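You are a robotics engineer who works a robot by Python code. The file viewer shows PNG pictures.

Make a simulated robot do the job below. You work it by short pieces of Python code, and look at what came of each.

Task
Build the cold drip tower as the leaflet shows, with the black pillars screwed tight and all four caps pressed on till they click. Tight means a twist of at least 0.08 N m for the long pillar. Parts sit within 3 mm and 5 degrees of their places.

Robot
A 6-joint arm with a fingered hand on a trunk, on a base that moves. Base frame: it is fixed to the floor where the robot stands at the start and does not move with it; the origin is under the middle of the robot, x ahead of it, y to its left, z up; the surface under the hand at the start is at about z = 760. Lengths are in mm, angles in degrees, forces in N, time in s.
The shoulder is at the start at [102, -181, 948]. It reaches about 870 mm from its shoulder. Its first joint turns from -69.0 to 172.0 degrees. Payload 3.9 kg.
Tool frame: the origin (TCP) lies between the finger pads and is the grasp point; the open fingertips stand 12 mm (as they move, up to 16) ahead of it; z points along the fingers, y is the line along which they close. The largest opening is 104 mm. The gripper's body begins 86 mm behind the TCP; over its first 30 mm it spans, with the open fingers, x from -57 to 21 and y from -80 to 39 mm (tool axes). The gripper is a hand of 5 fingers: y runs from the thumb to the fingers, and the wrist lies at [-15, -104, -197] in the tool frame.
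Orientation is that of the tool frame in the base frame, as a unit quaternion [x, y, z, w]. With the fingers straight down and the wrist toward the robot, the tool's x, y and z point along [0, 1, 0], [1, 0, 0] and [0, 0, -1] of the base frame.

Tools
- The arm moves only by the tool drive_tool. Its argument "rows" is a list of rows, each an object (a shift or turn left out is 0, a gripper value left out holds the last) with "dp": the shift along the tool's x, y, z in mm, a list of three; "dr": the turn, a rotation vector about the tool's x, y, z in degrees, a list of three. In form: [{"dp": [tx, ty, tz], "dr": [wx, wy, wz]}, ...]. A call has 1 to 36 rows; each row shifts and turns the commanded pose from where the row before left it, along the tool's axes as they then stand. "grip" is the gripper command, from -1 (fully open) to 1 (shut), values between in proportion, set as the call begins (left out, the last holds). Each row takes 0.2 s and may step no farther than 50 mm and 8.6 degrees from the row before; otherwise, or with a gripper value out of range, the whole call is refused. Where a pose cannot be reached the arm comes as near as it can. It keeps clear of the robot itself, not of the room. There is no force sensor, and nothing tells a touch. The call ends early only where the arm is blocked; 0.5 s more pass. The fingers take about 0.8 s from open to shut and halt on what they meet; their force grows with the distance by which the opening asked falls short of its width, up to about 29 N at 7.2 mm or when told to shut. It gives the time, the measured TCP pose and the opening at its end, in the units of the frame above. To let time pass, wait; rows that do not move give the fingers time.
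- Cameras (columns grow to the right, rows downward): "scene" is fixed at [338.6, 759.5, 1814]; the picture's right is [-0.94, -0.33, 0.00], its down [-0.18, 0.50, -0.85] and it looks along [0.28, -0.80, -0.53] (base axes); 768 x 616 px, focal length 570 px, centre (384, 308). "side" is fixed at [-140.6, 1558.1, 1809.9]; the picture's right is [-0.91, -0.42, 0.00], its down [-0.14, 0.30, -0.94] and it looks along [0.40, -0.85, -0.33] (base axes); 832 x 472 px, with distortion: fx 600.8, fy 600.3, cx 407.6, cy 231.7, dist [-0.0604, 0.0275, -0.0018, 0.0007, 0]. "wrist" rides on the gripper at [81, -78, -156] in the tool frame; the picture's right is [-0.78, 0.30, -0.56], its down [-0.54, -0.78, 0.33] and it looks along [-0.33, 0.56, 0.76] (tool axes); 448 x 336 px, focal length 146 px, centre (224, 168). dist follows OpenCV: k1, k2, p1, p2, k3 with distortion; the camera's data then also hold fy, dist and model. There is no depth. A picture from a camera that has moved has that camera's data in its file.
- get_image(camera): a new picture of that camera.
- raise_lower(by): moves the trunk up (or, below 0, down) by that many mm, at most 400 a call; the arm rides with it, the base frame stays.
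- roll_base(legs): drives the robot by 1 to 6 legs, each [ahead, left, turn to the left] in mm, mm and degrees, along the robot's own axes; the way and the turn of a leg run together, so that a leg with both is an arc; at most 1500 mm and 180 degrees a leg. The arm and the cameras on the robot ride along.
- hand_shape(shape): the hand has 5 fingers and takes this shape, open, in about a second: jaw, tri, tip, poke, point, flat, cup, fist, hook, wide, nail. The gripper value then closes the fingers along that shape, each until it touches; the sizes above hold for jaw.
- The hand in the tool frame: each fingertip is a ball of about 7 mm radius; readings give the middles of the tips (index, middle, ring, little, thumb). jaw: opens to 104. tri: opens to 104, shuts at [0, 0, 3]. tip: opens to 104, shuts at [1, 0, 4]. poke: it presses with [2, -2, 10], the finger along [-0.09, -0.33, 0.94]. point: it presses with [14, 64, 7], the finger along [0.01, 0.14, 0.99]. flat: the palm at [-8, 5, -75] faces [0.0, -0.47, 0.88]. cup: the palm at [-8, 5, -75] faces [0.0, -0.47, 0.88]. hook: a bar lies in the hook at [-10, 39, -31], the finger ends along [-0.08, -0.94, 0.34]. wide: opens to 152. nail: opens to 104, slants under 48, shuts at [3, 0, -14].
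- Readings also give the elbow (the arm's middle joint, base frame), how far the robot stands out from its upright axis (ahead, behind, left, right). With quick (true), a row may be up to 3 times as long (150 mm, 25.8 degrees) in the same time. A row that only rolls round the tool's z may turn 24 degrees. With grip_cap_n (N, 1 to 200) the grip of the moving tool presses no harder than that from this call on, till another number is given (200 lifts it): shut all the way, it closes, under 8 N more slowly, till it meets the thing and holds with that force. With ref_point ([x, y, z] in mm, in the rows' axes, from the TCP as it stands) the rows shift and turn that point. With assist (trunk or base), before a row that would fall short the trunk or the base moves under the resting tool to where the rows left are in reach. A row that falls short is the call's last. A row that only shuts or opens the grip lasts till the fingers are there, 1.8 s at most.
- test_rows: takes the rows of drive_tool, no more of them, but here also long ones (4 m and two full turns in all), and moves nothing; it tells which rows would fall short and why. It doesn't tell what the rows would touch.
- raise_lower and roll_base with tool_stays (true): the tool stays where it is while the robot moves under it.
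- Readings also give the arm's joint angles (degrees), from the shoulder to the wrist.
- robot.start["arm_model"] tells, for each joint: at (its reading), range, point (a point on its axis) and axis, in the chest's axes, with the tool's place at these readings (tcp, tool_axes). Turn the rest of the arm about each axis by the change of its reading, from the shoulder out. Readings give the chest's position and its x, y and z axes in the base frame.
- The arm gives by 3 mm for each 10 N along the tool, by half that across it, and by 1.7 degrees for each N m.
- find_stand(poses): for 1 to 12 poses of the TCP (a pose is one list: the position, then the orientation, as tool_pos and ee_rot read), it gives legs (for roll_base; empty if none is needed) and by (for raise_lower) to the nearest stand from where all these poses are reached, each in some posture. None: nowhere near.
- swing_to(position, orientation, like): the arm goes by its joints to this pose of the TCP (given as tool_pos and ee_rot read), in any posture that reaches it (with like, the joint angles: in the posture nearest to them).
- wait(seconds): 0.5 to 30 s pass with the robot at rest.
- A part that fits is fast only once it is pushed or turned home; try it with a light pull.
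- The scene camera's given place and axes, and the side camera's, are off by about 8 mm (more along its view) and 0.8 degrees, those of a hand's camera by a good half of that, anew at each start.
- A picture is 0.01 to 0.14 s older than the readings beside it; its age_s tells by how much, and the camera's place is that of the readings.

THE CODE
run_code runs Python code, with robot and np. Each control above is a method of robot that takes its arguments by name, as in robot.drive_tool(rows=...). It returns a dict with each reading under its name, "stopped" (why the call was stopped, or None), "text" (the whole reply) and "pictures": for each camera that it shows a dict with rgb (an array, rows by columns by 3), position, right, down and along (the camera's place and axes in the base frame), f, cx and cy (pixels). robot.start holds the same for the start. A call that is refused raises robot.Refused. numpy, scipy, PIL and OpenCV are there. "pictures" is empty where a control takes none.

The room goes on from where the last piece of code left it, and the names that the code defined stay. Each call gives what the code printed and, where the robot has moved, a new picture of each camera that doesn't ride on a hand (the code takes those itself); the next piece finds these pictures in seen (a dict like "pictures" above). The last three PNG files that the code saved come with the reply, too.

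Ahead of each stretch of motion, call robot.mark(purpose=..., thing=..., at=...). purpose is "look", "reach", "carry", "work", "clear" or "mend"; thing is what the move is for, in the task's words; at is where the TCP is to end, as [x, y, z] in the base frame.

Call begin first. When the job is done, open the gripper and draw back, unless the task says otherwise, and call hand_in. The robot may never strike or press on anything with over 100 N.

Request:
begin()

```text
The code runs in /workdir/runs/start0.
time: 0.0
tool_pos: [295.5, -414.6, 1068.9]
ee_rot: [0.707, 0.707, -0.001, 0.0]
opening: 103.9
shape: jaw
fingertips: [[6.0, 58.0, 3.5], [-10.5, 58.7, 4.1], [-28.3, 58.7, 0.4], [-42.5, 57.3, -19.4], [-0.2, -58.5, 2.2]]
joint angles: [90.3, 104.4, 0.0, 121.6, 119.2, -110.3, 32.5]
elbow: [38.1, -502.0, 1005.2]
trunk travel left (down, up): [-82.0, 375.0]
robot x, y, heading: [-2.5, 2.5, -0.0]
stands out: [372.0, 284.0, 284.0, 580.0]
chest position: [67.2, -3.8, 959.9]
chest axes: [[0.934, 0.0014, -0.3574], [0.0, 1.0, 0.0039], [0.3574, -0.0036, 0.934]]
at 0 s; pictures: scene, side
```

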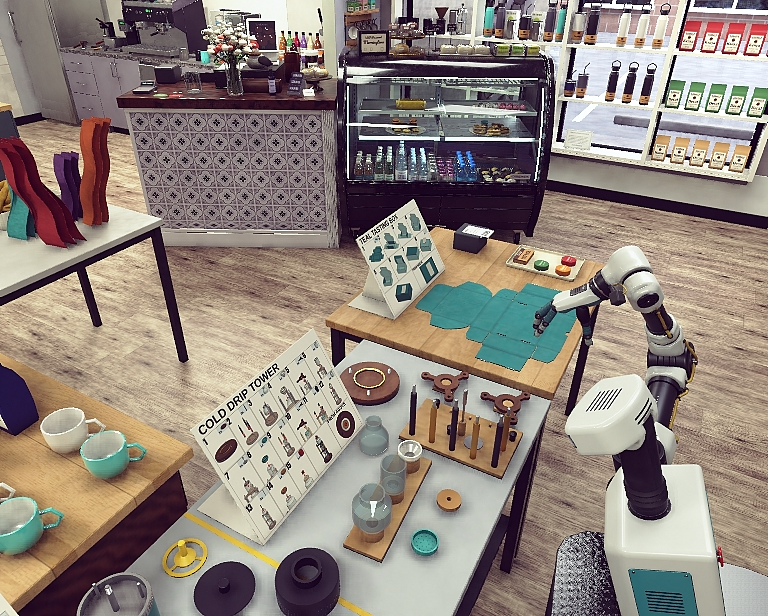

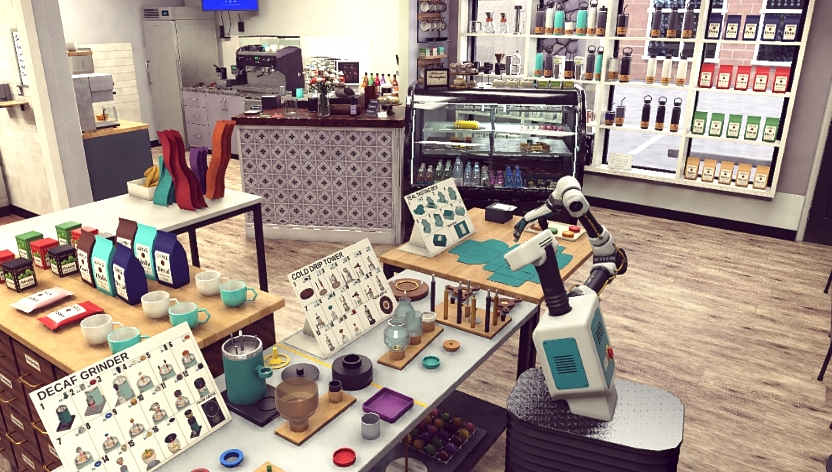

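```python
from PIL import Image
import pprint, os
print(os.getcwd(), os.listdir('.'))
s=robot.start
for k,v in s.items():
    if k!='pictures': print(k, v)
for k,v in s['pictures'].items():
    print(k,{a:b for a,b in v.items() if a!='rgb'})
def crop(img,box,sc,name):
    im=Image.fromarray(img).crop(box); im=im.resize((int(im.width*sc),int(im.height*sc)),Image.LANCZOS); im.save(name)
sc=s['pictures']['scene']['rgb']
crop(sc,(180,320,380,550),5,'a.png')
crop(sc,(330,340,550,570),5,'b.png')
w=robot.get_image(camera='wrist')
print(w['text'])
wp=w['pictures']['wrist']
crop(wp['rgb'],(0,0,448,336),2,'c.png')
```

```text
/workdir/runs/start0 ['now.json', '.link', '.new', '.mark', '.shown', 'printed.txt', 'pics']
stopped None
text time: 0.0
tool_pos: [295.5, -414.6, 1068.9]
ee_rot: [0.707, 0.707, -0.001, 0.0]
opening: 103.9
shape: jaw
fingertips: [[6.0, 58.0, 3.5], [-10.5, 58.7, 4.1], [-28.3, 58.7, 0.4], [-42.5, 57.3, -19.4], [-0.2, -58.5, 2.2]]
joint angles: [90.3, 104.4, 0.0, 121.6, 119.2, -110.3, 32.5]
elbow: [38.1, -502.0, 1005.2]
trunk travel left (down, up): [-82.0, 375.0]
robot x, y, heading: [-2.5, 2.5, -0.0]
stands out: [372.0, 284.0, 284.0, 580.0]
chest position: [67.2, -3.8, 959.9]
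chest axes: [[0.934, 0.0014, -0.3574], [0.0, 1.0, 0.0039], [0.3574, -0.0036, 0.934]]
time 0.0
tool_pos [295.5, -414.6, 1068.9]
ee_rot [0.707, 0.707, -0.001, 0.0]
opening 103.9
shape jaw
fingertips [[6.0, 58.0, 3.5], [-10.5, 58.7, 4.1], [-28.3, 58.7, 0.4], [-42.5, 57.3, -19.4], [-0.2, -58.5, 2.2]]
joint angles [90.3, 104.4, 0.0, 121.6, 119.2, -110.3, 32.5]
elbow [38.1, -502.0, 1005.2]
trunk travel left (down, up) [-82.0, 375.0]
robot x, y, heading [-2.5, 2.5, -0.0]
stands out [372.0, 284.0, 284.0, 580.0]
chest position [67.2, -3.8, 959.9]
chest axes [[0.934, 0.0014, -0.3574], [0.0, 1.0, 0.0039], [0.3574, -0.0036, 0.934]]
arm_model {'at': [90.26, 104.41, 0.0, 121.56, 119.22, -110.32, 32.53], 'range': [[-66.0, 170.0], [-23.0, 147.0], [0.0, 0.0], [2.0, 144.0], [-164.0, 164.0], [-115.0, 115.0], [-172.0, 172.0]], 'point': [[38.0, -107.9, 1.0], [38.0, -177.6, 1.3], [13.1, -273.7, 1.5], [-45.0, -497.9, 31.8], [-39.3, -473.1, 130.0], [4.2, -419.9, 333.9], [50.8, -420.2, 304.7]], 'axis': [[-0.0014, -1.0, 0.0036], [0.006, -0.0036, -1.0], [0.0, 0.0, 0.0], [-0.9682, 0.2502, -0.0067], [0.1259, 0.5099, 0.851], [0.2837, -0.8405, 0.4616], [0.8478, -0.0051, -0.5304]], 'slides': [False, False, False, False, False, False, False], 'tcp': [172.3, -406.2, 187.0], 'tool_axes': [[0.0018, 1.0, -0.0069], [0.9338, 0.0008, 0.3579], [0.3578, -0.0071, -0.9338]]}
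scene {'position': array([ 338.6,  759.5, 1814. ]), 'right': array([-0.9429, -0.3331,  0.    ]), 'down': array([-0.1754,  0.4965, -0.8502]), 'along': array([ 0.2832, -0.8016, -0.5265]), 'f': 569.5, 'cx': 384.0, 'cy': 308.0, 'age_s': 0.025}
wrist {'position': array([ 219.2, -332.9, 1225.7]), 'right': array([ 0.2958, -0.7776,  0.5549]), 'down': array([-0.7772, -0.5336, -0.3334]), 'along': array([ 0.5553, -0.3326, -0.7622]), 'f': 146.0, 'cx': 224.0, 'cy': 168.0, 'age_s': 0.05}
side {'position': array([-140.6, 1558.1, 1809.9]), 'right': array([-0.9054, -0.4246,  0.    ]), 'down': array([-0.1421,  0.3029, -0.9424]), 'along': array([ 0.4002, -0.8532, -0.3346]), 'f': 600.8, 'cx': 407.6, 'cy': 231.7, 'fy': 600.3, 'dist': array([-0.0604,  0.0275, -0.0018,  0.0007,  0.    ]), 'model': 'radial', 'age_s': 0.045}
taken
at 0 s; pictures: a.png, b.png, c.png
```

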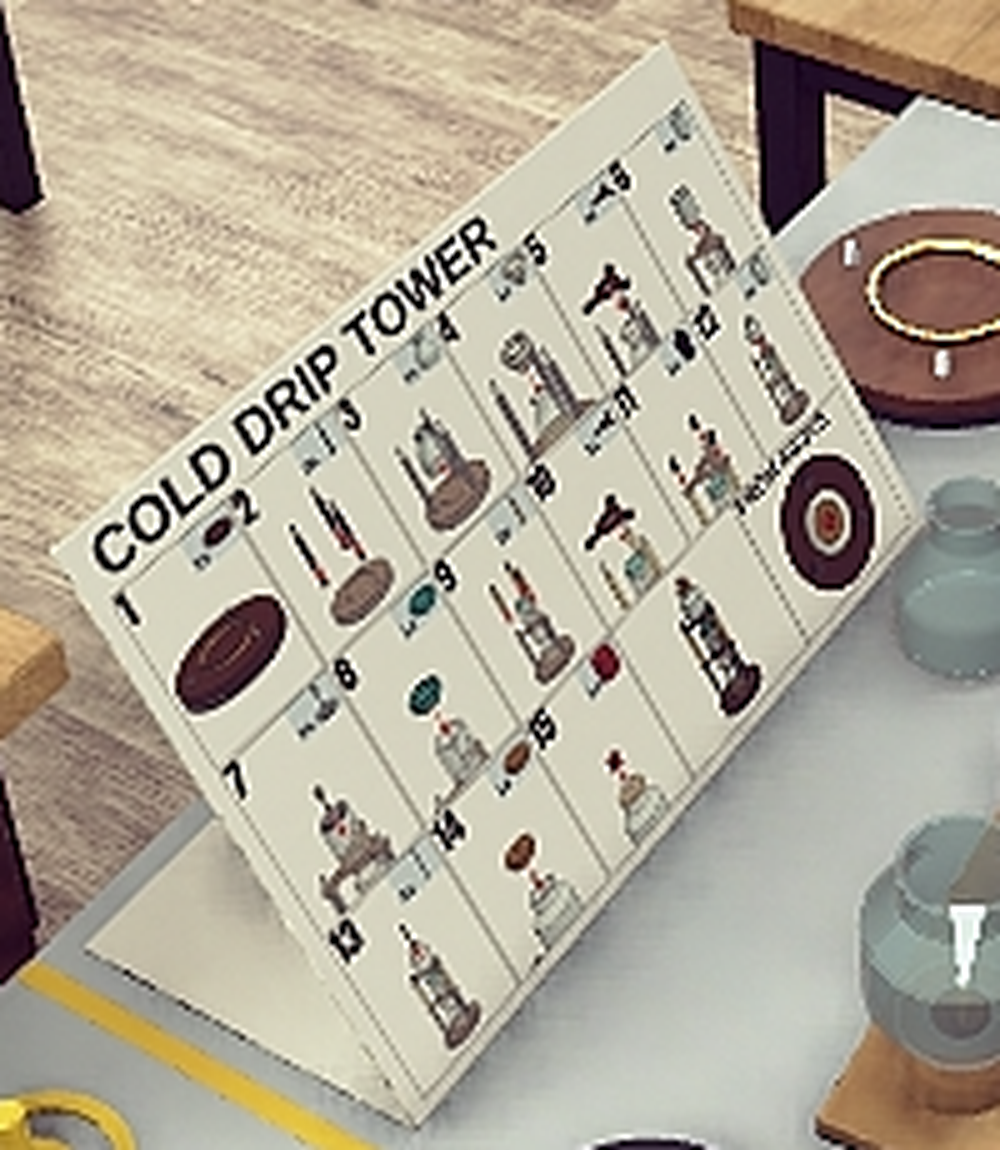

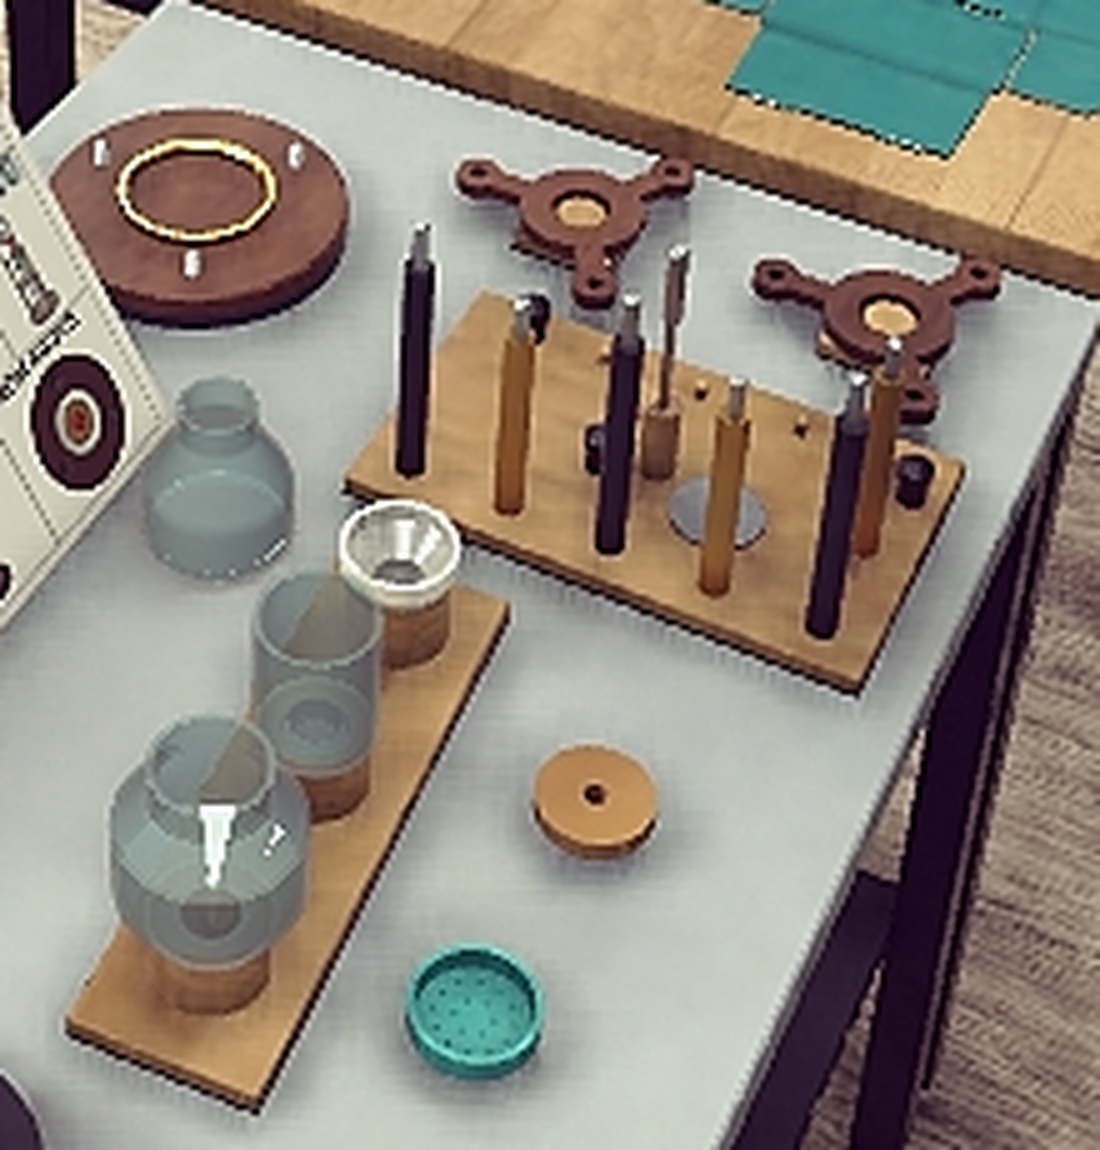

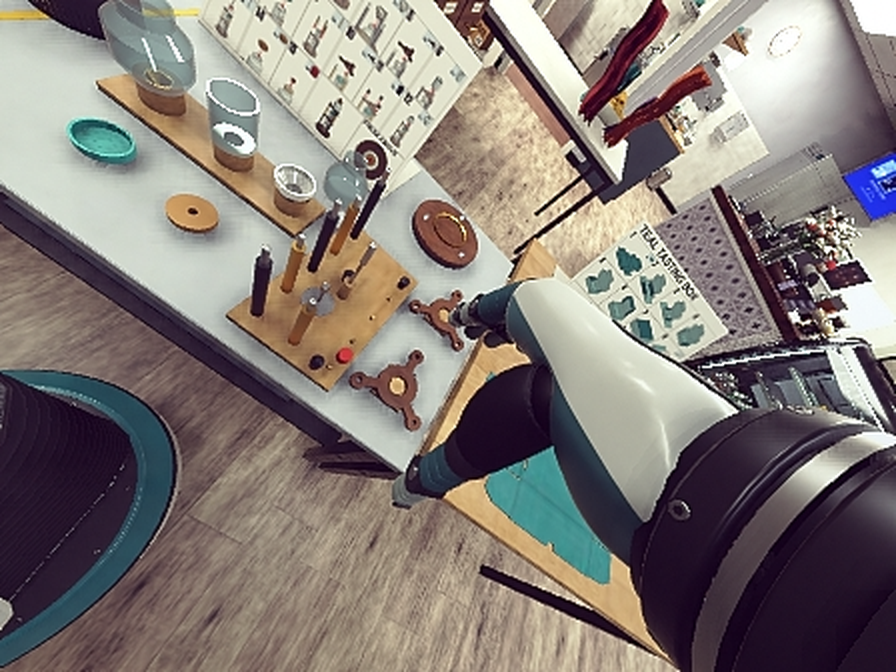

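```python
import cv2
S0=s['pictures']['scene']; D0=s['pictures']['side']; W0=wp
def rect(img,pts,W,H,name):
    M=cv2.getPerspectiveTransform(np.float32(pts),np.float32([[0,0],[W,0],[W,H],[0,H]]))
    o=cv2.warpPerspective(img,M,(W,H),flags=cv2.INTER_CUBIC)
    Image.fromarray(o).save(name); return o
pts=[(180+50/5-.4,320+548/5-.4),(180+665/5-.4,320+42/5-.4),(180+922/5-.4,320+520/5-.4),(180+418/5-.4,320+1125/5-.4)]
rect(sc,pts,1500,1050,'a.png')
crop(D0['rgb'],(270,225,550,385),5,'b.png')
crop(W0['rgb'],(90,0,260,210),6,'c.png')
```

```text
at 0 s; pictures: a.png, b.png, c.png
```

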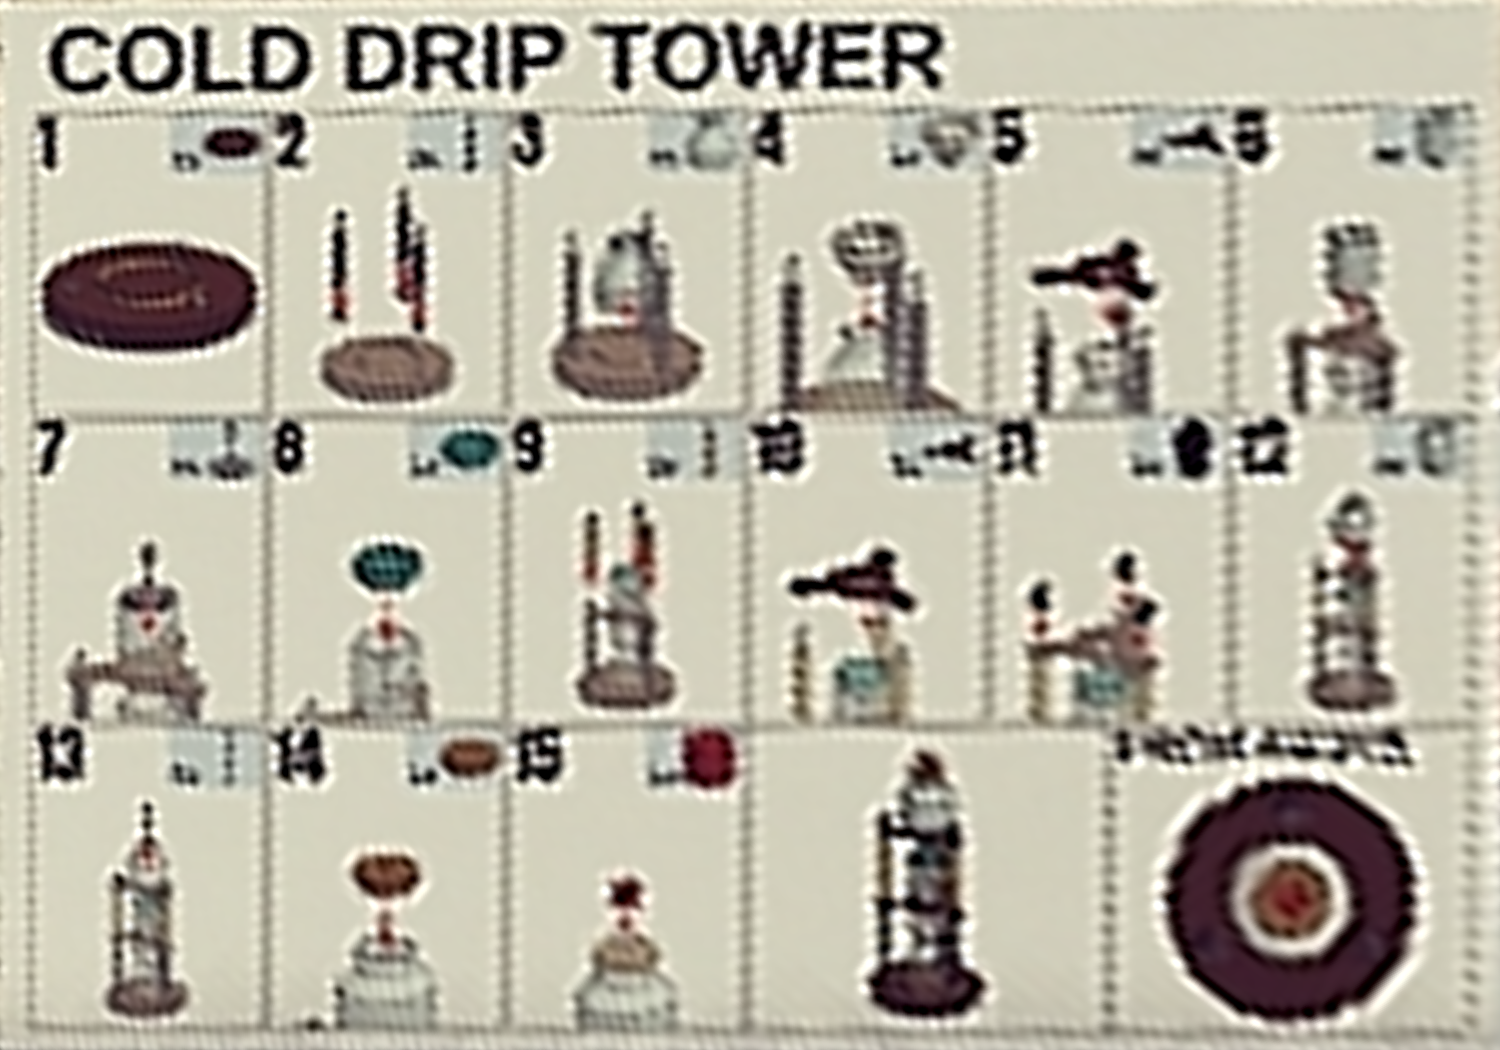

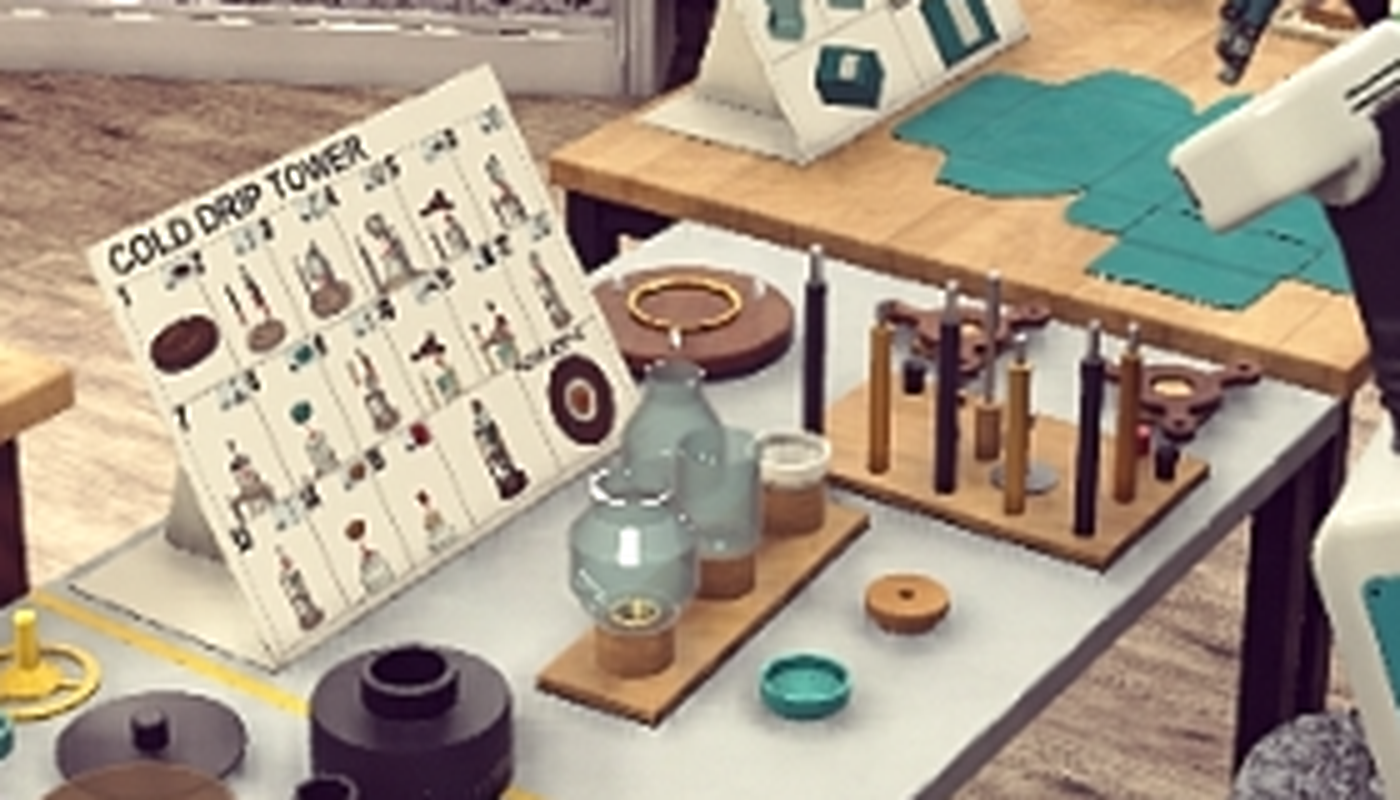

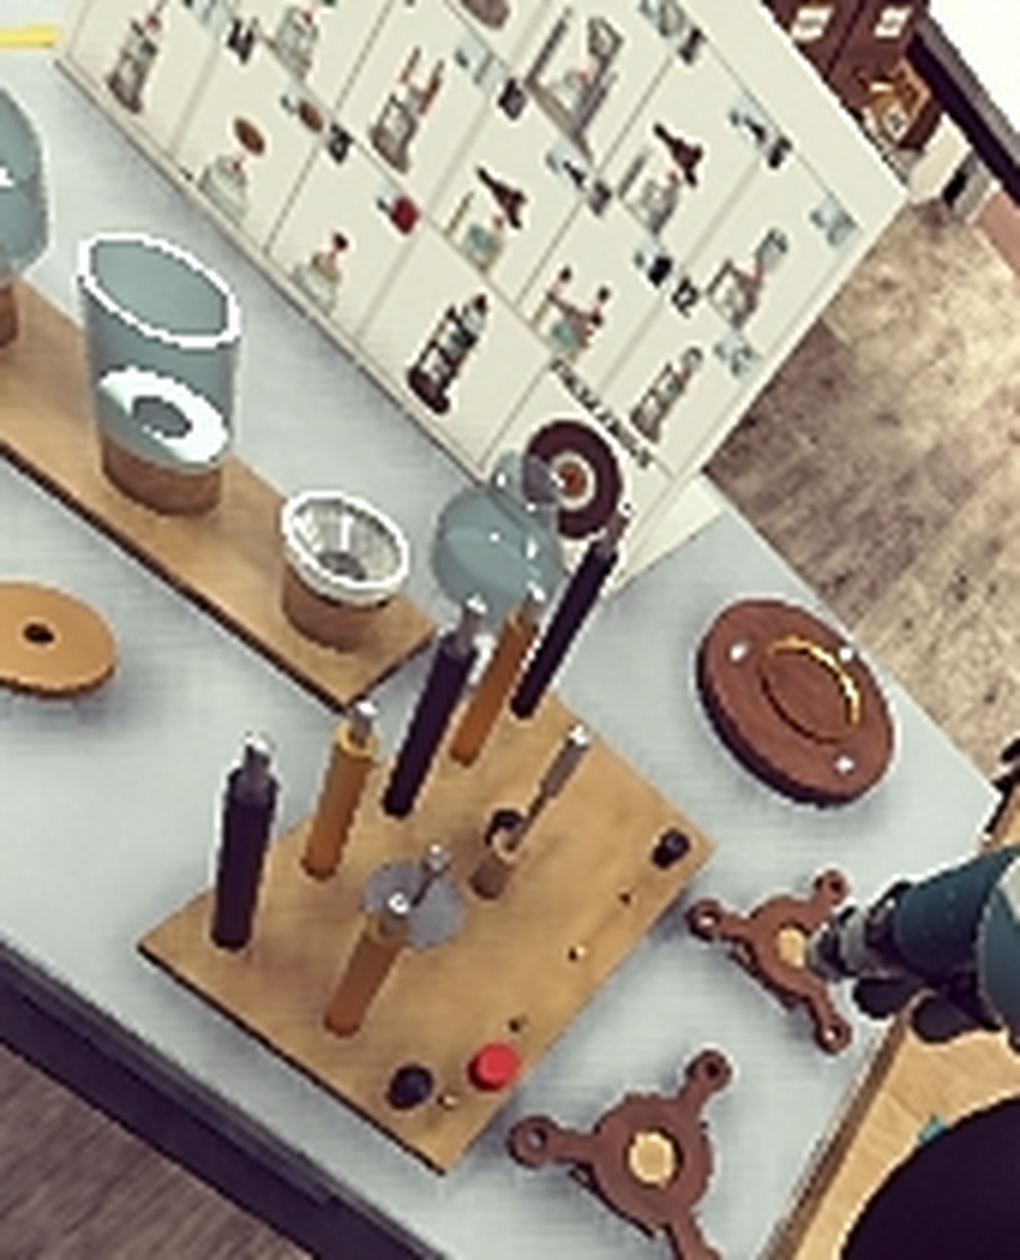

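```python
import time
lib = r'''
import numpy as np, cv2
from PIL import Image, ImageDraw
from scipy.spatial.transform import Rotation as Rot
from scipy.optimize import least_squares
def camR(c): 
    R=np.array([c['right'],c['down'],c['along']],float)
    U,_,Vt=np.linalg.svd(R); return U@Vt
def proj(c,P):
    P=np.asarray(P,float); q=(P-np.asarray(c['position']))@camR(c).T
    x=q[...,0]/q[...,2]; y=q[...,1]/q[...,2]
    if 'dist' in c:
        k1,k2,p1,p2,k3=c['dist']; r2=x*x+y*y; rad=1+k1*r2+k2*r2**2+k3*r2**3
        x,y=x*rad+2*p1*x*y+p2*(r2+2*x*x), y*rad+p1*(r2+2*y*y)+2*p2*x*y
    return np.stack([c['f']*x+c['cx'],c.get('fy',c['f'])*y+c['cy']],-1)
def ray(c,uv):
    x=(uv[0]-c['cx'])/c['f']; y=(uv[1]-c['cy'])/c.get('fy',c['f'])
    if 'dist' in c:
        k1,k2,p1,p2,k3=c['dist']; x0,y0=x,y
        for i in range(20):
            r2=x*x+y*y; rad=1+k1*r2+k2*r2**2+k3*r2**3
            x,y=(x0-2*p1*x*y-p2*(r2+2*x*x))/rad,(y0-p1*(r2+2*y*y)-2*p2*x*y)/rad
    d=camR(c).T@np.array([x,y,1.]); return d/np.linalg.norm(d)
def onz(c,uv,z):
    d=ray(c,uv); p=np.asarray(c['position']); return p+d*(z-p[2])/d[2]
def tri(obs):
    A=np.zeros((3,3)); b=np.zeros(3)
    for c,uv in obs:
        d=ray(c,uv); M=np.eye(3)-np.outer(d,d); A+=M; b+=M@np.asarray(c['position'])
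    P=np.linalg.solve(A,b)
    r=least_squares(lambda P: np.concatenate([proj(c,P)-np.array(uv) for c,uv in obs]),P)
    return r.x, r.fun
def zoom(img,box,sc,name=None,grid=10,pts=None,lines=None,interp=Image.BICUBIC,gamma=1.0):
    """pixel coords: corner convention (pixel i spans i..i+1)"""
    if isinstance(img,dict): img=img['rgb']
    if gamma!=1: img=(255*(img/255.)**gamma).astype(np.uint8)
    im=Image.fromarray(img).crop(box); im=im.resize((int(im.width*sc),int(im.height*sc)),interp)
    d=ImageDraw.Draw(im)
    if grid:
        for x in range((box[0]//grid+1)*grid,box[2],grid):
            X=(x-box[0])*sc; d.line([(X,0),(X,8)],fill=(255,255,0)); d.text((X+2,8),str(x),fill=(255,0,0))
            for y in range((box[1]//grid+1)*grid,box[3],grid):
                Y=(y-box[1])*sc; d.ellipse([X-1,Y-1,X+1,Y+1],fill=(0,0,255))
        for y in range((box[1]//grid+1)*grid,box[3],grid):
            Y=(y-box[1])*sc; d.line([(0,Y),(8,Y)],fill=(255,255,0)); d.text((9,Y-5),str(y),fill=(255,0,0))
    for p in (pts if pts is not None else []):
        X=(p[0]-box[0])*sc; Y=(p[1]-box[1])*sc
        d.line([(X-5,Y),(X+5,Y)],fill=(0,255,0)); d.line([(X,Y-5),(X,Y+5)],fill=(0,255,0))
    for L in (lines if lines is not None else []):
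        col=(0,255,0)
        if isinstance(L,tuple): L,col=L
        d.line([((p[0]-box[0])*sc,(p[1]-box[1])*sc) for p in L],fill=col)
    if name: im.save(name)
    return im
def circ(c,r,z=None,n=48):
    a=np.linspace(0,2*np.pi,n+1); z=c[2] if z is None else z
    return np.stack([c[0]+r*np.cos(a),c[1]+r*np.sin(a),np.full(n+1,float(z))],1)
def hcat(ims,name):
    W=sum(i.width for i in ims); H=max(i.height for i in ims); o=Image.new('RGB',(W,H)); x=0
    for i in ims: o.paste(i,(x,0)); x+=i.width
    if name: o.save(name)
    return o
'''
open('/workdir/lib.py','w').write(lib); exec(lib)
np.set_printoptions(precision=1,suppress=True,linewidth=160)
def Sx(x,y): return (330+x/5,340+y/5)
def Dx(x,y): return (270+x/5,225+y/5)
def Wx(x,y): return (90+x/6,y/6)
obs={
'blk1':[(S0,Sx(422,230)),(D0,Dx(816,248)),(W0,Wx(624,511))],
'blk2':[(S0,Sx(632,300)),(D0,Dx(951,285)),(W0,Wx(475,605))],
'blk3':[(S0,Sx(858,380)),(D0,Dx(1094,324)),(W0,Wx(257,745))],
'br1':[(S0,Sx(522,303)),(D0,Dx(883,303)),(W0,Wx(535,595))],
'br2':[(S0,Sx(738,385)),(D0,Dx(1021,339)),(W0,Wx(365,712))],
'br3':[(S0,Sx(894,346)),(D0,Dx(1134,328)),(W0,Wx(399,903))],
'needle':[(S0,Sx(678,252)),(D0,Dx(995,274)),(W0,Wx(578,737))],
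'lid':[(S0,Sx(595,795)),(D0,Dx(906,594)),(W0,Wx(38,633))],
'studA':[(S0,Sx(192,256)),(D0,Dx(676,332)),(W0,Wx(740,650))],
'studB':[(S0,Sx(296,150)),(D0,Dx(759,283)),(W0,Wx(845,765))],
'studC':[(S0,Sx(101,147)),(W0,Wx(848,653))],
'sp1':[(S0,Sx(582,208)),(W0,Wx(797,945))],
'sp2':[(S0,Sx(890,316)),(D0,Dx(1172,385)),(W0,Wx(652,1160))],
'funnel':[(S0,Sx(400,545)),(D0,Dx(793,452)),(W0,Wx(345,542))],
'cyl':[(S0,Sx(316,620)),(D0,Dx(720,447)),(W0,Wx(160,290))],
'carafe':[(S0,Sx(217,398)),(D0,Dx(675,372)),(W0,Wx(527,483))],
'globe':[(S0,Sx(212,762)),(D0,Dx(630,485))],
'sieve':[(S0,Sx(475,1003)),(D0,Dx(806,678)),(W0,(102/2,137/2))],
'rackc1':[(S0,Sx(857,682)),(D0,Dx(1103,562)),(W0,Wx(138,945))],
'rackc2':[(S0,Sx(965,465)),(D0,Dx(1210,467)),(W0,Wx(443,1172))],
'rackc3':[(S0,Sx(487,291)),(W0,Wx(713,850))],
'tabc':[(S0,Sx(178,4)),(D0,Dx(686,222))],
}
for k,o in obs.items():
    P,r=tri(o); print(k,P,r)
```

```text
blk1 [ 623.6 -276.9  931.4] [ 1.3 -1.1 -1.4  2.4  0.4 -0.7]
blk2 [ 514.1 -259.2  930.9] [ 2.  -0.3 -1.6  2.3  1.2 -1.1]
blk3 [ 402.8 -240.6  929.5] [ 3.2  0.2 -1.5  2.7  1.8 -1.9]
br1 [ 568.8 -268.3  905. ] [ 1.8 -0.1 -1.7  1.6  1.2 -0.9]
br2 [ 458.4 -250.2  902.8] [ 2.5 -0.4 -1.7  2.6  1.4 -1.5]
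br3 [ 393.6 -303.   901.7] [ 2.8 -0.4 -1.9  2.6  1.3 -1.5]
needle [ 504.  -320.8  914.8] [ 2.2 -0.6 -1.9  2.6  1.2 -1.2]
lid [481.4 -99.1 779.8] [ 2.7  0.4 -1.6  1.3  1.8 -1.9]
studA [ 780.  -371.6  794.6] [ 1.3 -0.5 -1.2  1.8  1.  -1. ]
studB [ 757.8 -483.6  792.9] [ 1.3 -0.9 -1.   2.2  1.  -1.2]
studC [ 869.4 -448.2  788. ] [ 0.1  0.3  0.5 -0.2]
sp1 [ 596.4 -511.6  768. ] [ 0.1  0.2  0.4 -0.2]
sp2 [ 408.6 -476.5  775. ] [ 2.4 -1.1 -1.3  2.7  1.1 -1.9]
funnel [ 596.7 -170.   827.8] [ 2.2  0.2 -2.1  1.2  1.5 -1.2]
cyl [605.4 -68.9 877.2] [ 2.   0.3 -1.8  1.3  1.5 -1.2]
carafe [ 706.1 -214.3  847.3] [ 1.5  0.4 -1.3  1.3  1.7 -1.2]
globe [617.1  37.  901.4] [ 0.6 -0.1 -1.   0.2]
sieve [501.7  24.3 781.7] [ 3.   1.2 -1.7  0.4  2.2 -2.1]
rackc1 [ 380.3 -214.9  767.8] [ 3.5  0.4 -1.6  1.5  2.  -2.5]
rackc2 [ 352.5 -382.6  765.2] [ 3.1 -0.3 -1.7  2.   1.5 -2.1]
rackc3 [ 629.5 -429.9  761.6] [ 0.3  0.5  0.7 -0.4]
tabc [ 877.8 -599.9  788.9] [ 0.6 -0.2 -0.9  0.2]
at 0 s; pictures: none, as the robot has not moved
```

```python
for nm,uv in [('front corner',Sx(1100,320)),('front edge',Sx(720,1150)),('far corner',Sx(178,4)),('far edge',Sx(20,130)),('wood near',(551,391)),('wood far',(327,318)),('wood 3',(604,264))]:
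    print(nm,onz(S0,uv,758))
zoom(S0,(440,220,768,616),3,'a.png',grid=20)
zoom(D0,(400,160,720,472),3.5,'b.png',grid=20)
q=[0.7071,0.7071,0,0]
for poses in ([[802,-434,900]+q],[[802,-434,1200]+q],[[870,-448,930]+q,[400,-240,900]+q],[[870,-448,930]+q,[400,-240,900]+q,[802,-434,1230]+q]):
    r=robot.find_stand(poses=poses); print(r['text'])
```

```text
front corner [ 305.2 -525.4  758. ]
front edge [400.2  39.3 758. ]
far corner [ 895.6 -639.2  758. ]
far edge [ 938.2 -483.7  758. ]
wood near [ 308.  -583.1  758. ]
wood far [1069.  -721.9  758. ]
wood 3 [  183.9 -1460.1   758. ]
legs: [[75.0, -150.0, 0.0], [0.0, 0.0, 15.0]]
by: 0.0
legs: [[75.0, -225.0, 0.0], [0.0, 0.0, 30.0]]
by: 300.0
legs: None
by: None
legs: None
by: None
at 0 s; pictures: scene, side, a.png, b.png
```

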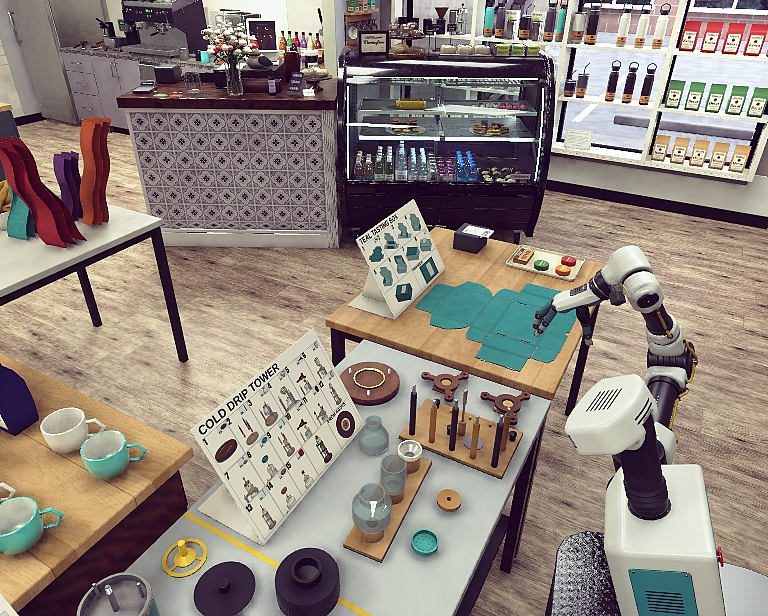

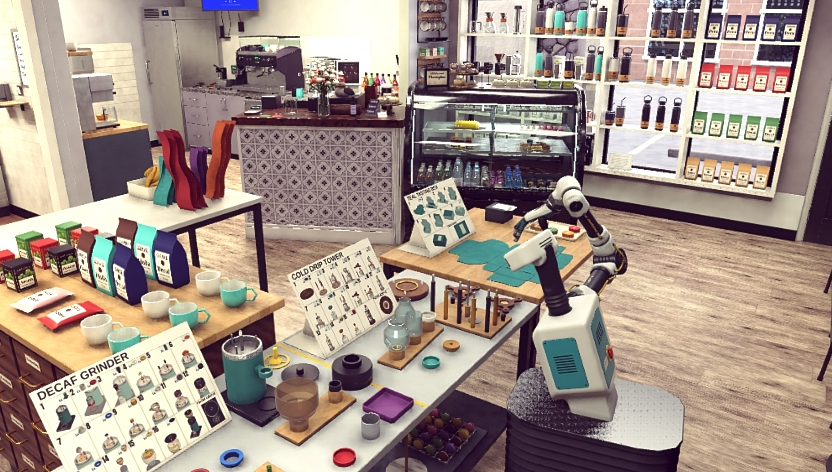

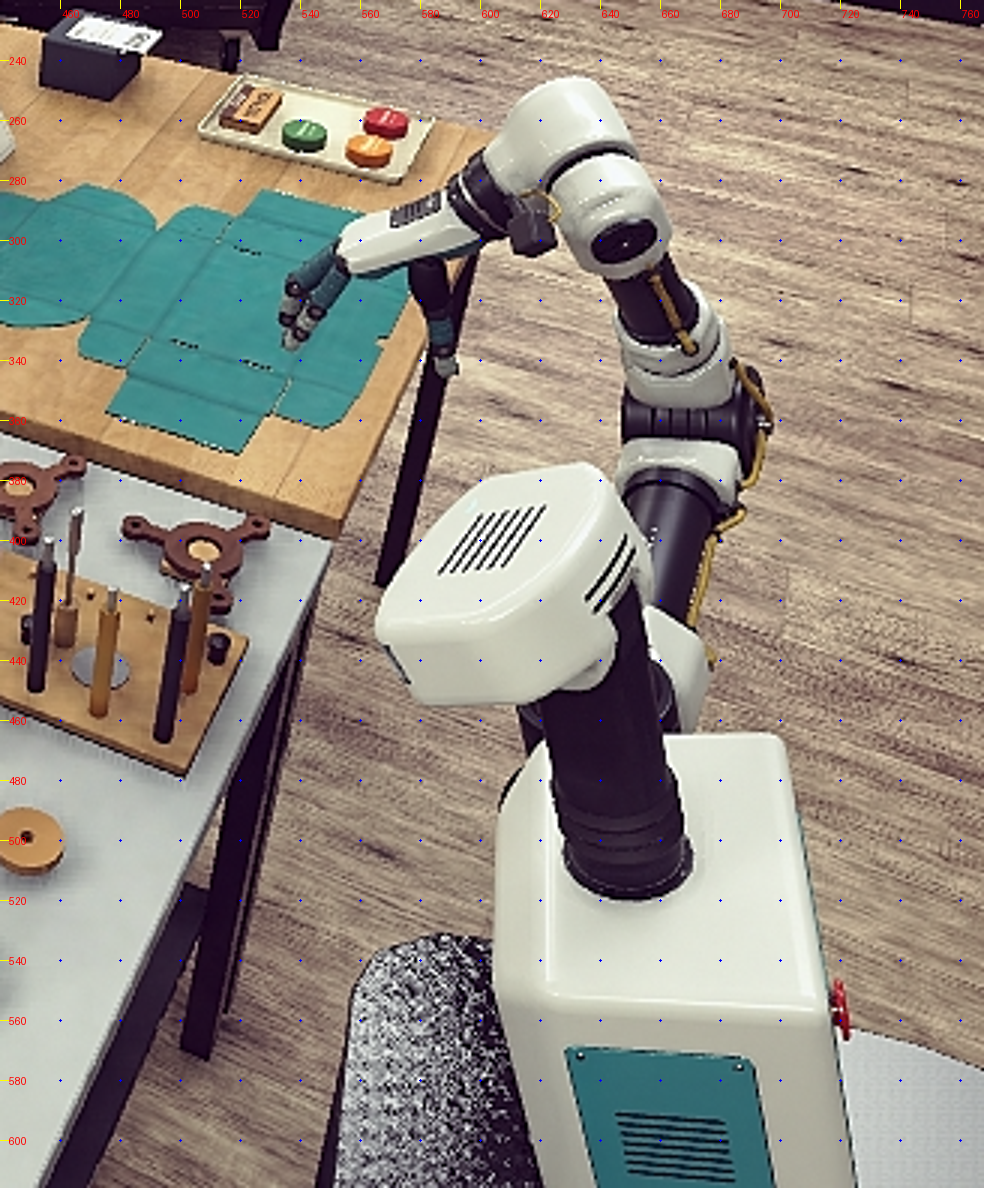

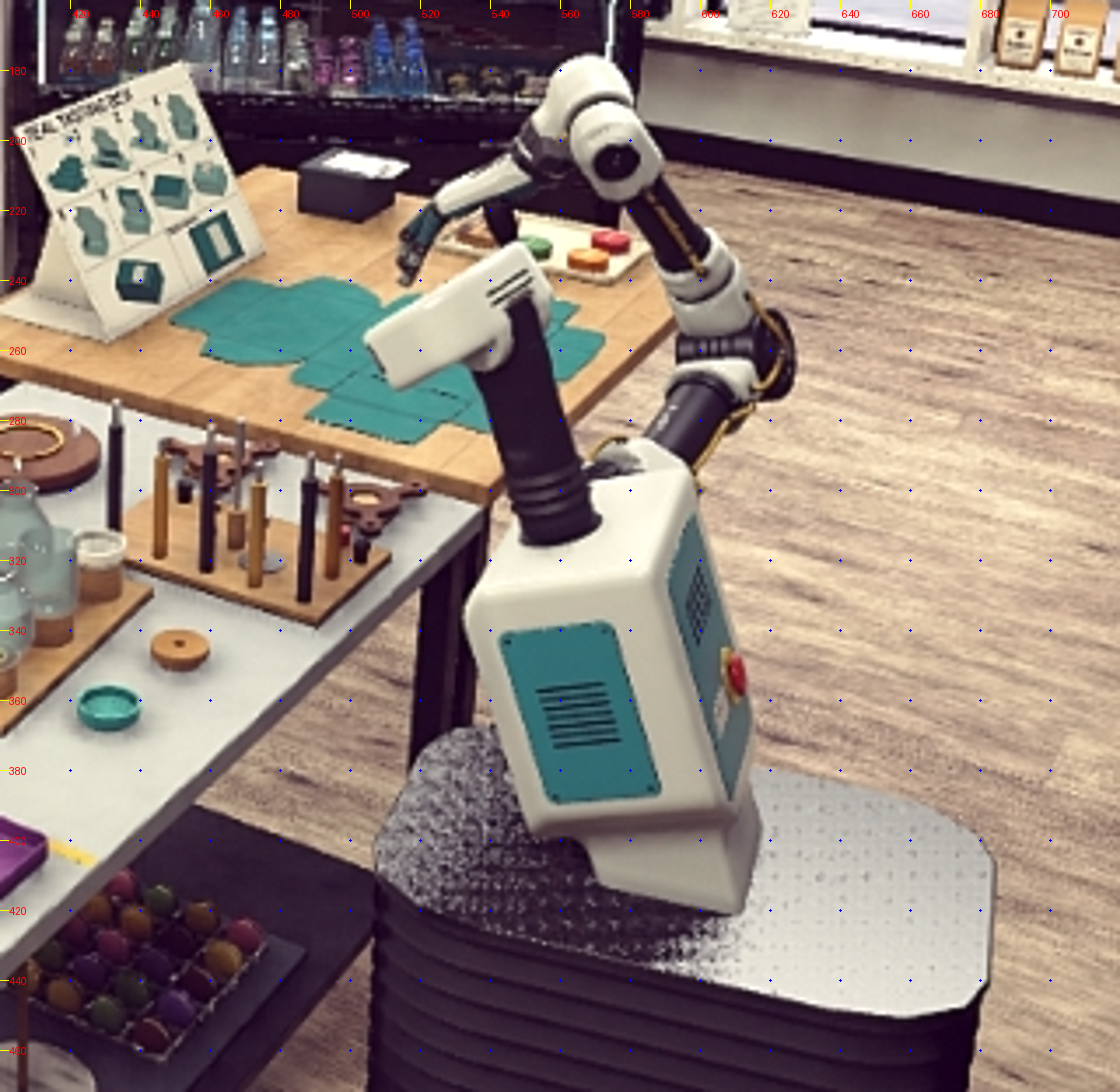

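```python
lib2 = r'''
AM=robot.start['arm_model']
JI=[0,1,3,4,5,6]
J0=np.array(AM['at']); JP=np.array(AM['point']); JA=np.array(AM['axis']); JR=np.array(AM['range'])
JA[JI]/=np.linalg.norm(JA[JI],axis=1)[:,None]
T0=np.eye(4); _R=np.array(AM['tool_axes']).T; _U,_s,_V=np.linalg.svd(_R); T0[:3,:3]=_U@_V; T0[:3,3]=AM['tcp']
def rodr(a,th):
    K=np.array([[0,-a[2],a[1]],[a[2],0,-a[0]],[-a[1],a[0],0]]); return np.eye(3)+np.sin(th)*K+(1-np.cos(th))*K@K
def fk(q,full=False):
    T=np.eye(4); ax=[];pt=[]
    for i in JI:
        ax.append(T[:3,:3]@JA[i]); pt.append(T[:3,:3]@JP[i]+T[:3,3])
        R=rodr(JA[i],np.radians(q[i]-J0[i])); E=np.eye(4); E[:3,:3]=R; E[:3,3]=JP[i]-R@JP[i]; T=T@E
    T=T@T0
    return (T,np.array(ax),np.array(pt)) if full else T
def ik(Tt,q0,it=60):
    q=np.array(q0,float)
    for k in range(it):
        T,ax,pt=fk(q,True)
        e=np.r_[(Tt[:3,3]-T[:3,3])/200,Rot.from_matrix(Tt[:3,:3]@T[:3,:3].T).as_rotvec()]
        if np.linalg.norm(e)<2e-4: return q,True
        J=np.vstack([np.cross(ax,T[:3,3]-pt).T/200,ax.T])
        dq=J.T@np.linalg.solve(J@J.T+1e-4*np.eye(6),e); m=np.abs(dq).max()
        if m>0.4: dq*=0.4/m
        q[JI]+=np.degrees(dq); q=np.clip(q,JR[:,0],JR[:,1])
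    return q,False
def margin(q): return np.minimum(q-JR[:,0],JR[:,1]-q)[JI].min()
def mkT(p,R):
    T=np.eye(4); T[:3,:3]=R; T[:3,3]=p; return T
def chestT(r):
    R=np.array(r['chest axes']).T; U,_,V=np.linalg.svd(R); return mkT(r['chest position'],U@V)
def toolT(r): return mkT(r['tool_pos'],Rot.from_quat(r['ee_rot']).as_matrix())
RD=np.array([[0,1,0],[1,0,0],[0,0,-1.]]).T
def Rz(a): return Rot.from_euler('z',a,degrees=True).as_matrix()
def Rx(a): return Rot.from_euler('x',a,degrees=True).as_matrix()
def Ry(a): return Rot.from_euler('y',a,degrees=True).as_matrix()
def down(yaw,pitch=0,roll=0):
    """yaw: heading of tool y in the base frame; pitch>0: fingers lean toward +tool y (hand comes from the wrist side)"""
    return Rz(yaw)@RD@Rx(-pitch)@Ry(roll)
def quat(R): return Rot.from_matrix(R).as_quat().tolist()
'''
open('/workdir/lib2.py','w').write(lib2); exec(lib2)
C0=chestT(s); print(C0@fk(J0)); print(toolT(s))
print(down(0,30))
T,ax,pt=fk(J0,True)
print((C0[:3,:3]@pt.T).T+C0[:3,3]); np.set_printoptions(precision=2); print((C0[:3,:3]@ax.T).T)
Ti=np.linalg.inv(T); print('in tool',(Ti[:3,:3]@pt.T).T+Ti[:3,3],(Ti[:3,:3]@ax.T).T)
for z in (800,930,1100,1230):
  for p in ([802,-434],[870,-448],[400,-240],[410,-476]):
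    r=robot.find_stand(poses=[p+[z]+q]); print(p,z,r['legs'],r['by'])
```

```text
[[  -0.     1.     0.   295. ]
 [   1.     0.    -0.  -410.4]
 [  -0.     0.    -1.  1071.4]
 [   0.     0.     0.     1. ]]
[[  -0.     1.    -0.   295.5]
 [   1.    -0.    -0.  -414.6]
 [  -0.    -0.    -1.  1068.9]
 [   0.     0.     0.     1. ]]
[[ 0.   0.9  0.5]
 [ 1.   0.   0. ]
 [ 0.   0.5 -0.9]]
[[ 103.  -111.6  946.8]
 [ 103.2 -181.4  946.8]
 [  36.5 -501.9 1003.7]
 [  77.  -477.4 1093.5]
 [ 190.5 -424.9 1268.6]
 [ 223.5 -425.  1224.7]]
[[-0.   -1.   -0.  ]
 [-0.35  0.   -0.94]
 [-0.91  0.25  0.34]
 [ 0.42  0.51  0.75]
 [ 0.43 -0.84  0.33]
 [ 0.6  -0.   -0.8 ]]
in tool [[ 299.34 -191.73  123.51]
 [ 229.64 -191.68  123.72]
 [ -91.02 -258.52   67.81]
 [ -66.88 -218.04  -22.02]
 [ -15.02 -104.41 -197.22]
 [ -15.03  -71.35 -153.28]] [[-1.   -0.    0.  ]
 [ 0.   -0.35  0.94]
 [ 0.25 -0.91 -0.34]
 [ 0.5   0.42 -0.75]
 [-0.84  0.43 -0.32]
 [ 0.    0.6   0.8 ]]
[802, -434] 800 [[75.0, -150.0, 0.0], [0.0, 0.0, 15.0]] 0.0
[870, -448] 800 [[75.0, -225.0, 0.0], [0.0, 0.0, 30.0]] 0.0
[400, -240] 800 [] 0.0
[410, -476] 800 [[0.0, 0.0, -15.0]] 0.0
[802, -434] 930 [[75.0, -150.0, 0.0], [0.0, 0.0, 30.0]] 0.0
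[870, -448] 930 [[75.0, -225.0, 0.0], [0.0, 0.0, 30.0]] 0.0
[400, -240] 930 [] 0.0
[410, -476] 930 [[0.0, 0.0, -15.0]] 0.0
[802, -434] 1100 [[75.0, -225.0, 0.0], [0.0, 0.0, 30.0]] 200.0
[870, -448] 1100 [[75.0, -225.0, 0.0], [0.0, 0.0, 30.0]] 200.0
[400, -240] 1100 [] 100.0
[410, -476] 1100 [] 0.0
[802, -434] 1230 [[75.0, -225.0, 0.0], [0.0, 0.0, 30.0]] 300.0
[870, -448] 1230 [[75.0, -225.0, 0.0], [0.0, 0.0, 30.0]] 300.0
[400, -240] 1230 [] 200.0
[410, -476] 1230 [] 200.0
at 0 s; pictures: scene, side
```

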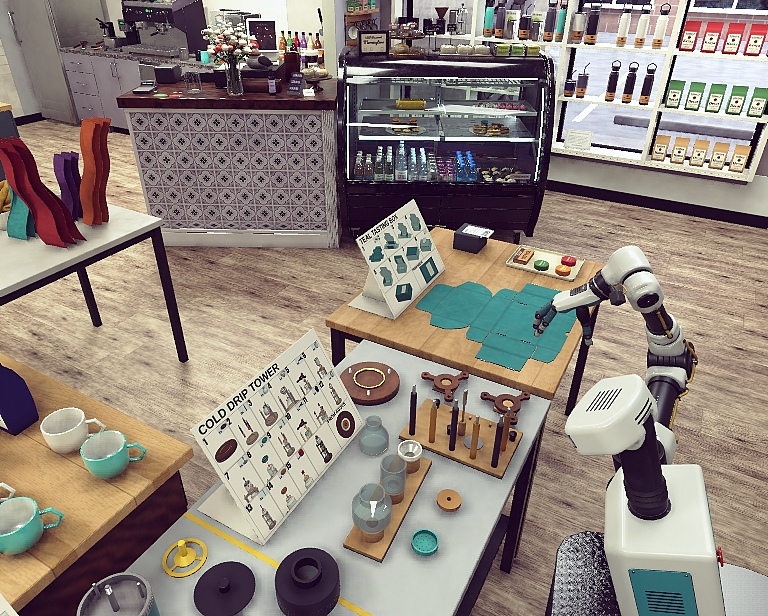

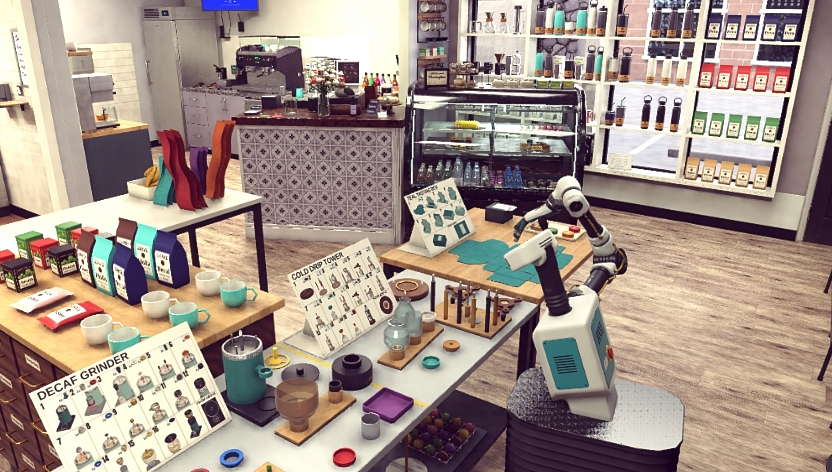

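```python
def chestAt(x,y,h,z,bow=20.9,cx=69.7):
    return mkT(np.array([x,y,0])+Rz(h)@np.array([cx,-6.3,z]),Rz(h)@Ry(bow))
rng=np.random.default_rng(0)
def ikall(Tt,n=14):
    sols=[]
    for k in range(n):
        q0=JR[:,0]+(JR[:,1]-JR[:,0])*rng.random(7)
        qq,ok=ik(Tt,q0,40)
        if ok and all(np.abs(qq-x).max()>2 for x in sols): sols.append(qq)
    return sols
def yawrange(C,p,pitch=0,y0=0):
    Ci=np.linalg.inv(C); out=[]
    for q0 in ikall(Ci@mkT(p,down(y0,pitch))):
        r=[]
        for sg in (-1,1):
            qq=q0.copy(); a=y0
            while abs(a-y0)<360:
                q2,ok=ik(Ci@mkT(p,down(a+sg*5,pitch)),qq,20)
                if not ok or margin(q2)<2 or np.abs(q2-qq).max()>40: break
                qq=q2; a+=sg*5
            r.append(a)
        out.append((r,np.round(q0[JI]).astype(int).tolist()))
    return out
t=time.time()
for st in [(55,-225,30,960,20.9,70),(55,-225,30,1160,20.9,70),(55,-225,30,1160,0,-50),(55,-225,30,1300,20.9,70)]:
    C=chestAt(*st); print(st)
    for p in ([870,-448,915],[760,-483,915],[624,-277,900],[403,-240,900],[802,-434,1200]):
        print('  ',p,yawrange(C,p))
print(time.time()-t)
for dz in (100,300):
  print(robot.test_rows(rows=[{'dp':[0,350,-dz]}])['text'])
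```

```text
(55, -225, 30, 960, 20.9, 70)
   [870, -448, 915] [([-85, 55], [88, 45, 71, 21, -105, 5]), ([-55, 30], [1, 130, 79, 115, -44, 31])]
   [760, -483, 915] []
   [624, -277, 900] [([0, 0], [31, 130, 143, 85, -61, 90])]
   [403, -240, 900] []
   [802, -434, 1200] []
(55, -225, 30, 1160, 20.9, 70)
   [870, -448, 915] [([-100, 65], [50, 53, 82, 36, -80, 22]), ([-70, 25], [-18, 118, 88, 78, -25, 61])]
   [760, -483, 915] []
   [624, -277, 900] [([-15, 15], [28, 71, 129, -134, 92, -117])]
   [403, -240, 900] []
   [802, -434, 1200] [([-70, 0], [16, 126, 66, -62, 63, -168]), ([-50, 45], [20, 130, 90, 110, -57, 36])]
(55, -225, 30, 1160, 0, -50)
   [870, -448, 915] [([0, 5], [71, 42, 18, -160, 58, 168]), ([-30, 10], [69, 32, 28, 10, -63, 2])]
   [760, -483, 915] [([-100, 75], [28, 50, 86, 33, -81, 24]), ([-30, 0], [30, 61, 69, -133, 72, -169]), ([-65, 25], [-40, 119, 91, 69, -24, 72])]
   [624, -277, 900] [([-45, 105], [25, 11, 113, -6, -105, 25]), ([-5, 55], [-43, 141, 121, 38, -38, 132]), ([0, 25], [25, 39, 109, -158, 100, -146])]
   [403, -240, 900] []
   [802, -434, 1200] [([-50, 30], [91, 29, 45, -1, -99, 0])]
(55, -225, 30, 1300, 20.9, 70)
   [870, -448, 915] [([-85, 55], [42, 44, 72, 30, -63, 19])]
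   [760, -483, 915] []
   [624, -277, 900] [([-65, 135], [12, 16, 126, -5, -86, 36]), ([-20, 55], [-42, 125, 129, 6, -56, 146]), ([-5, 40], [12, 53, 122, -156, 79, -124])]
   [403, -240, 900] []
   [802, -434, 1200] [([-30, 5], [59, 75, 82, -123, 90, -164]), ([-125, 5], [18, 109, 80, -85, 57, -155]), ([-80, 60], [25, 101, 105, 75, -66, 50]), ([-15, 70], [54, 68, 102, 51, -98, 34])]
10.864191055297852
would fall short: row 1 (row 1: joint 2 at its end (1 is at the shoulder); short by 202.0 mm and 0.0 degrees; the last pose is in reach with the trunk moved by 50.0 mm; with assist the robot looks for a place from which the rows are in reach)
fingertips at the last pose, as now bent (base frame): [[703.0, -406.0, 1169.0], [704.0, -423.0, 1168.0], [704.0, -440.0, 1172.0], [702.0, -455.0, 1191.0], [586.0, -412.0, 1170.0]]
would fall short: row 1 (row 1: joint 2 at its end (1 is at the shoulder); short by 339.0 mm and 0.0 degrees; the last pose is in reach with the trunk moved by 350.0 mm; with assist the robot looks for a place from which the rows are in reach)
fingertips at the last pose, as now bent (base frame): [[703.0, -406.0, 1369.0], [704.0, -423.0, 1368.0], [704.0, -440.0, 1372.0], [702.0, -455.0, 1391.0], [586.0, -412.0, 1370.0]]
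at 0 s; pictures: scene, side
```

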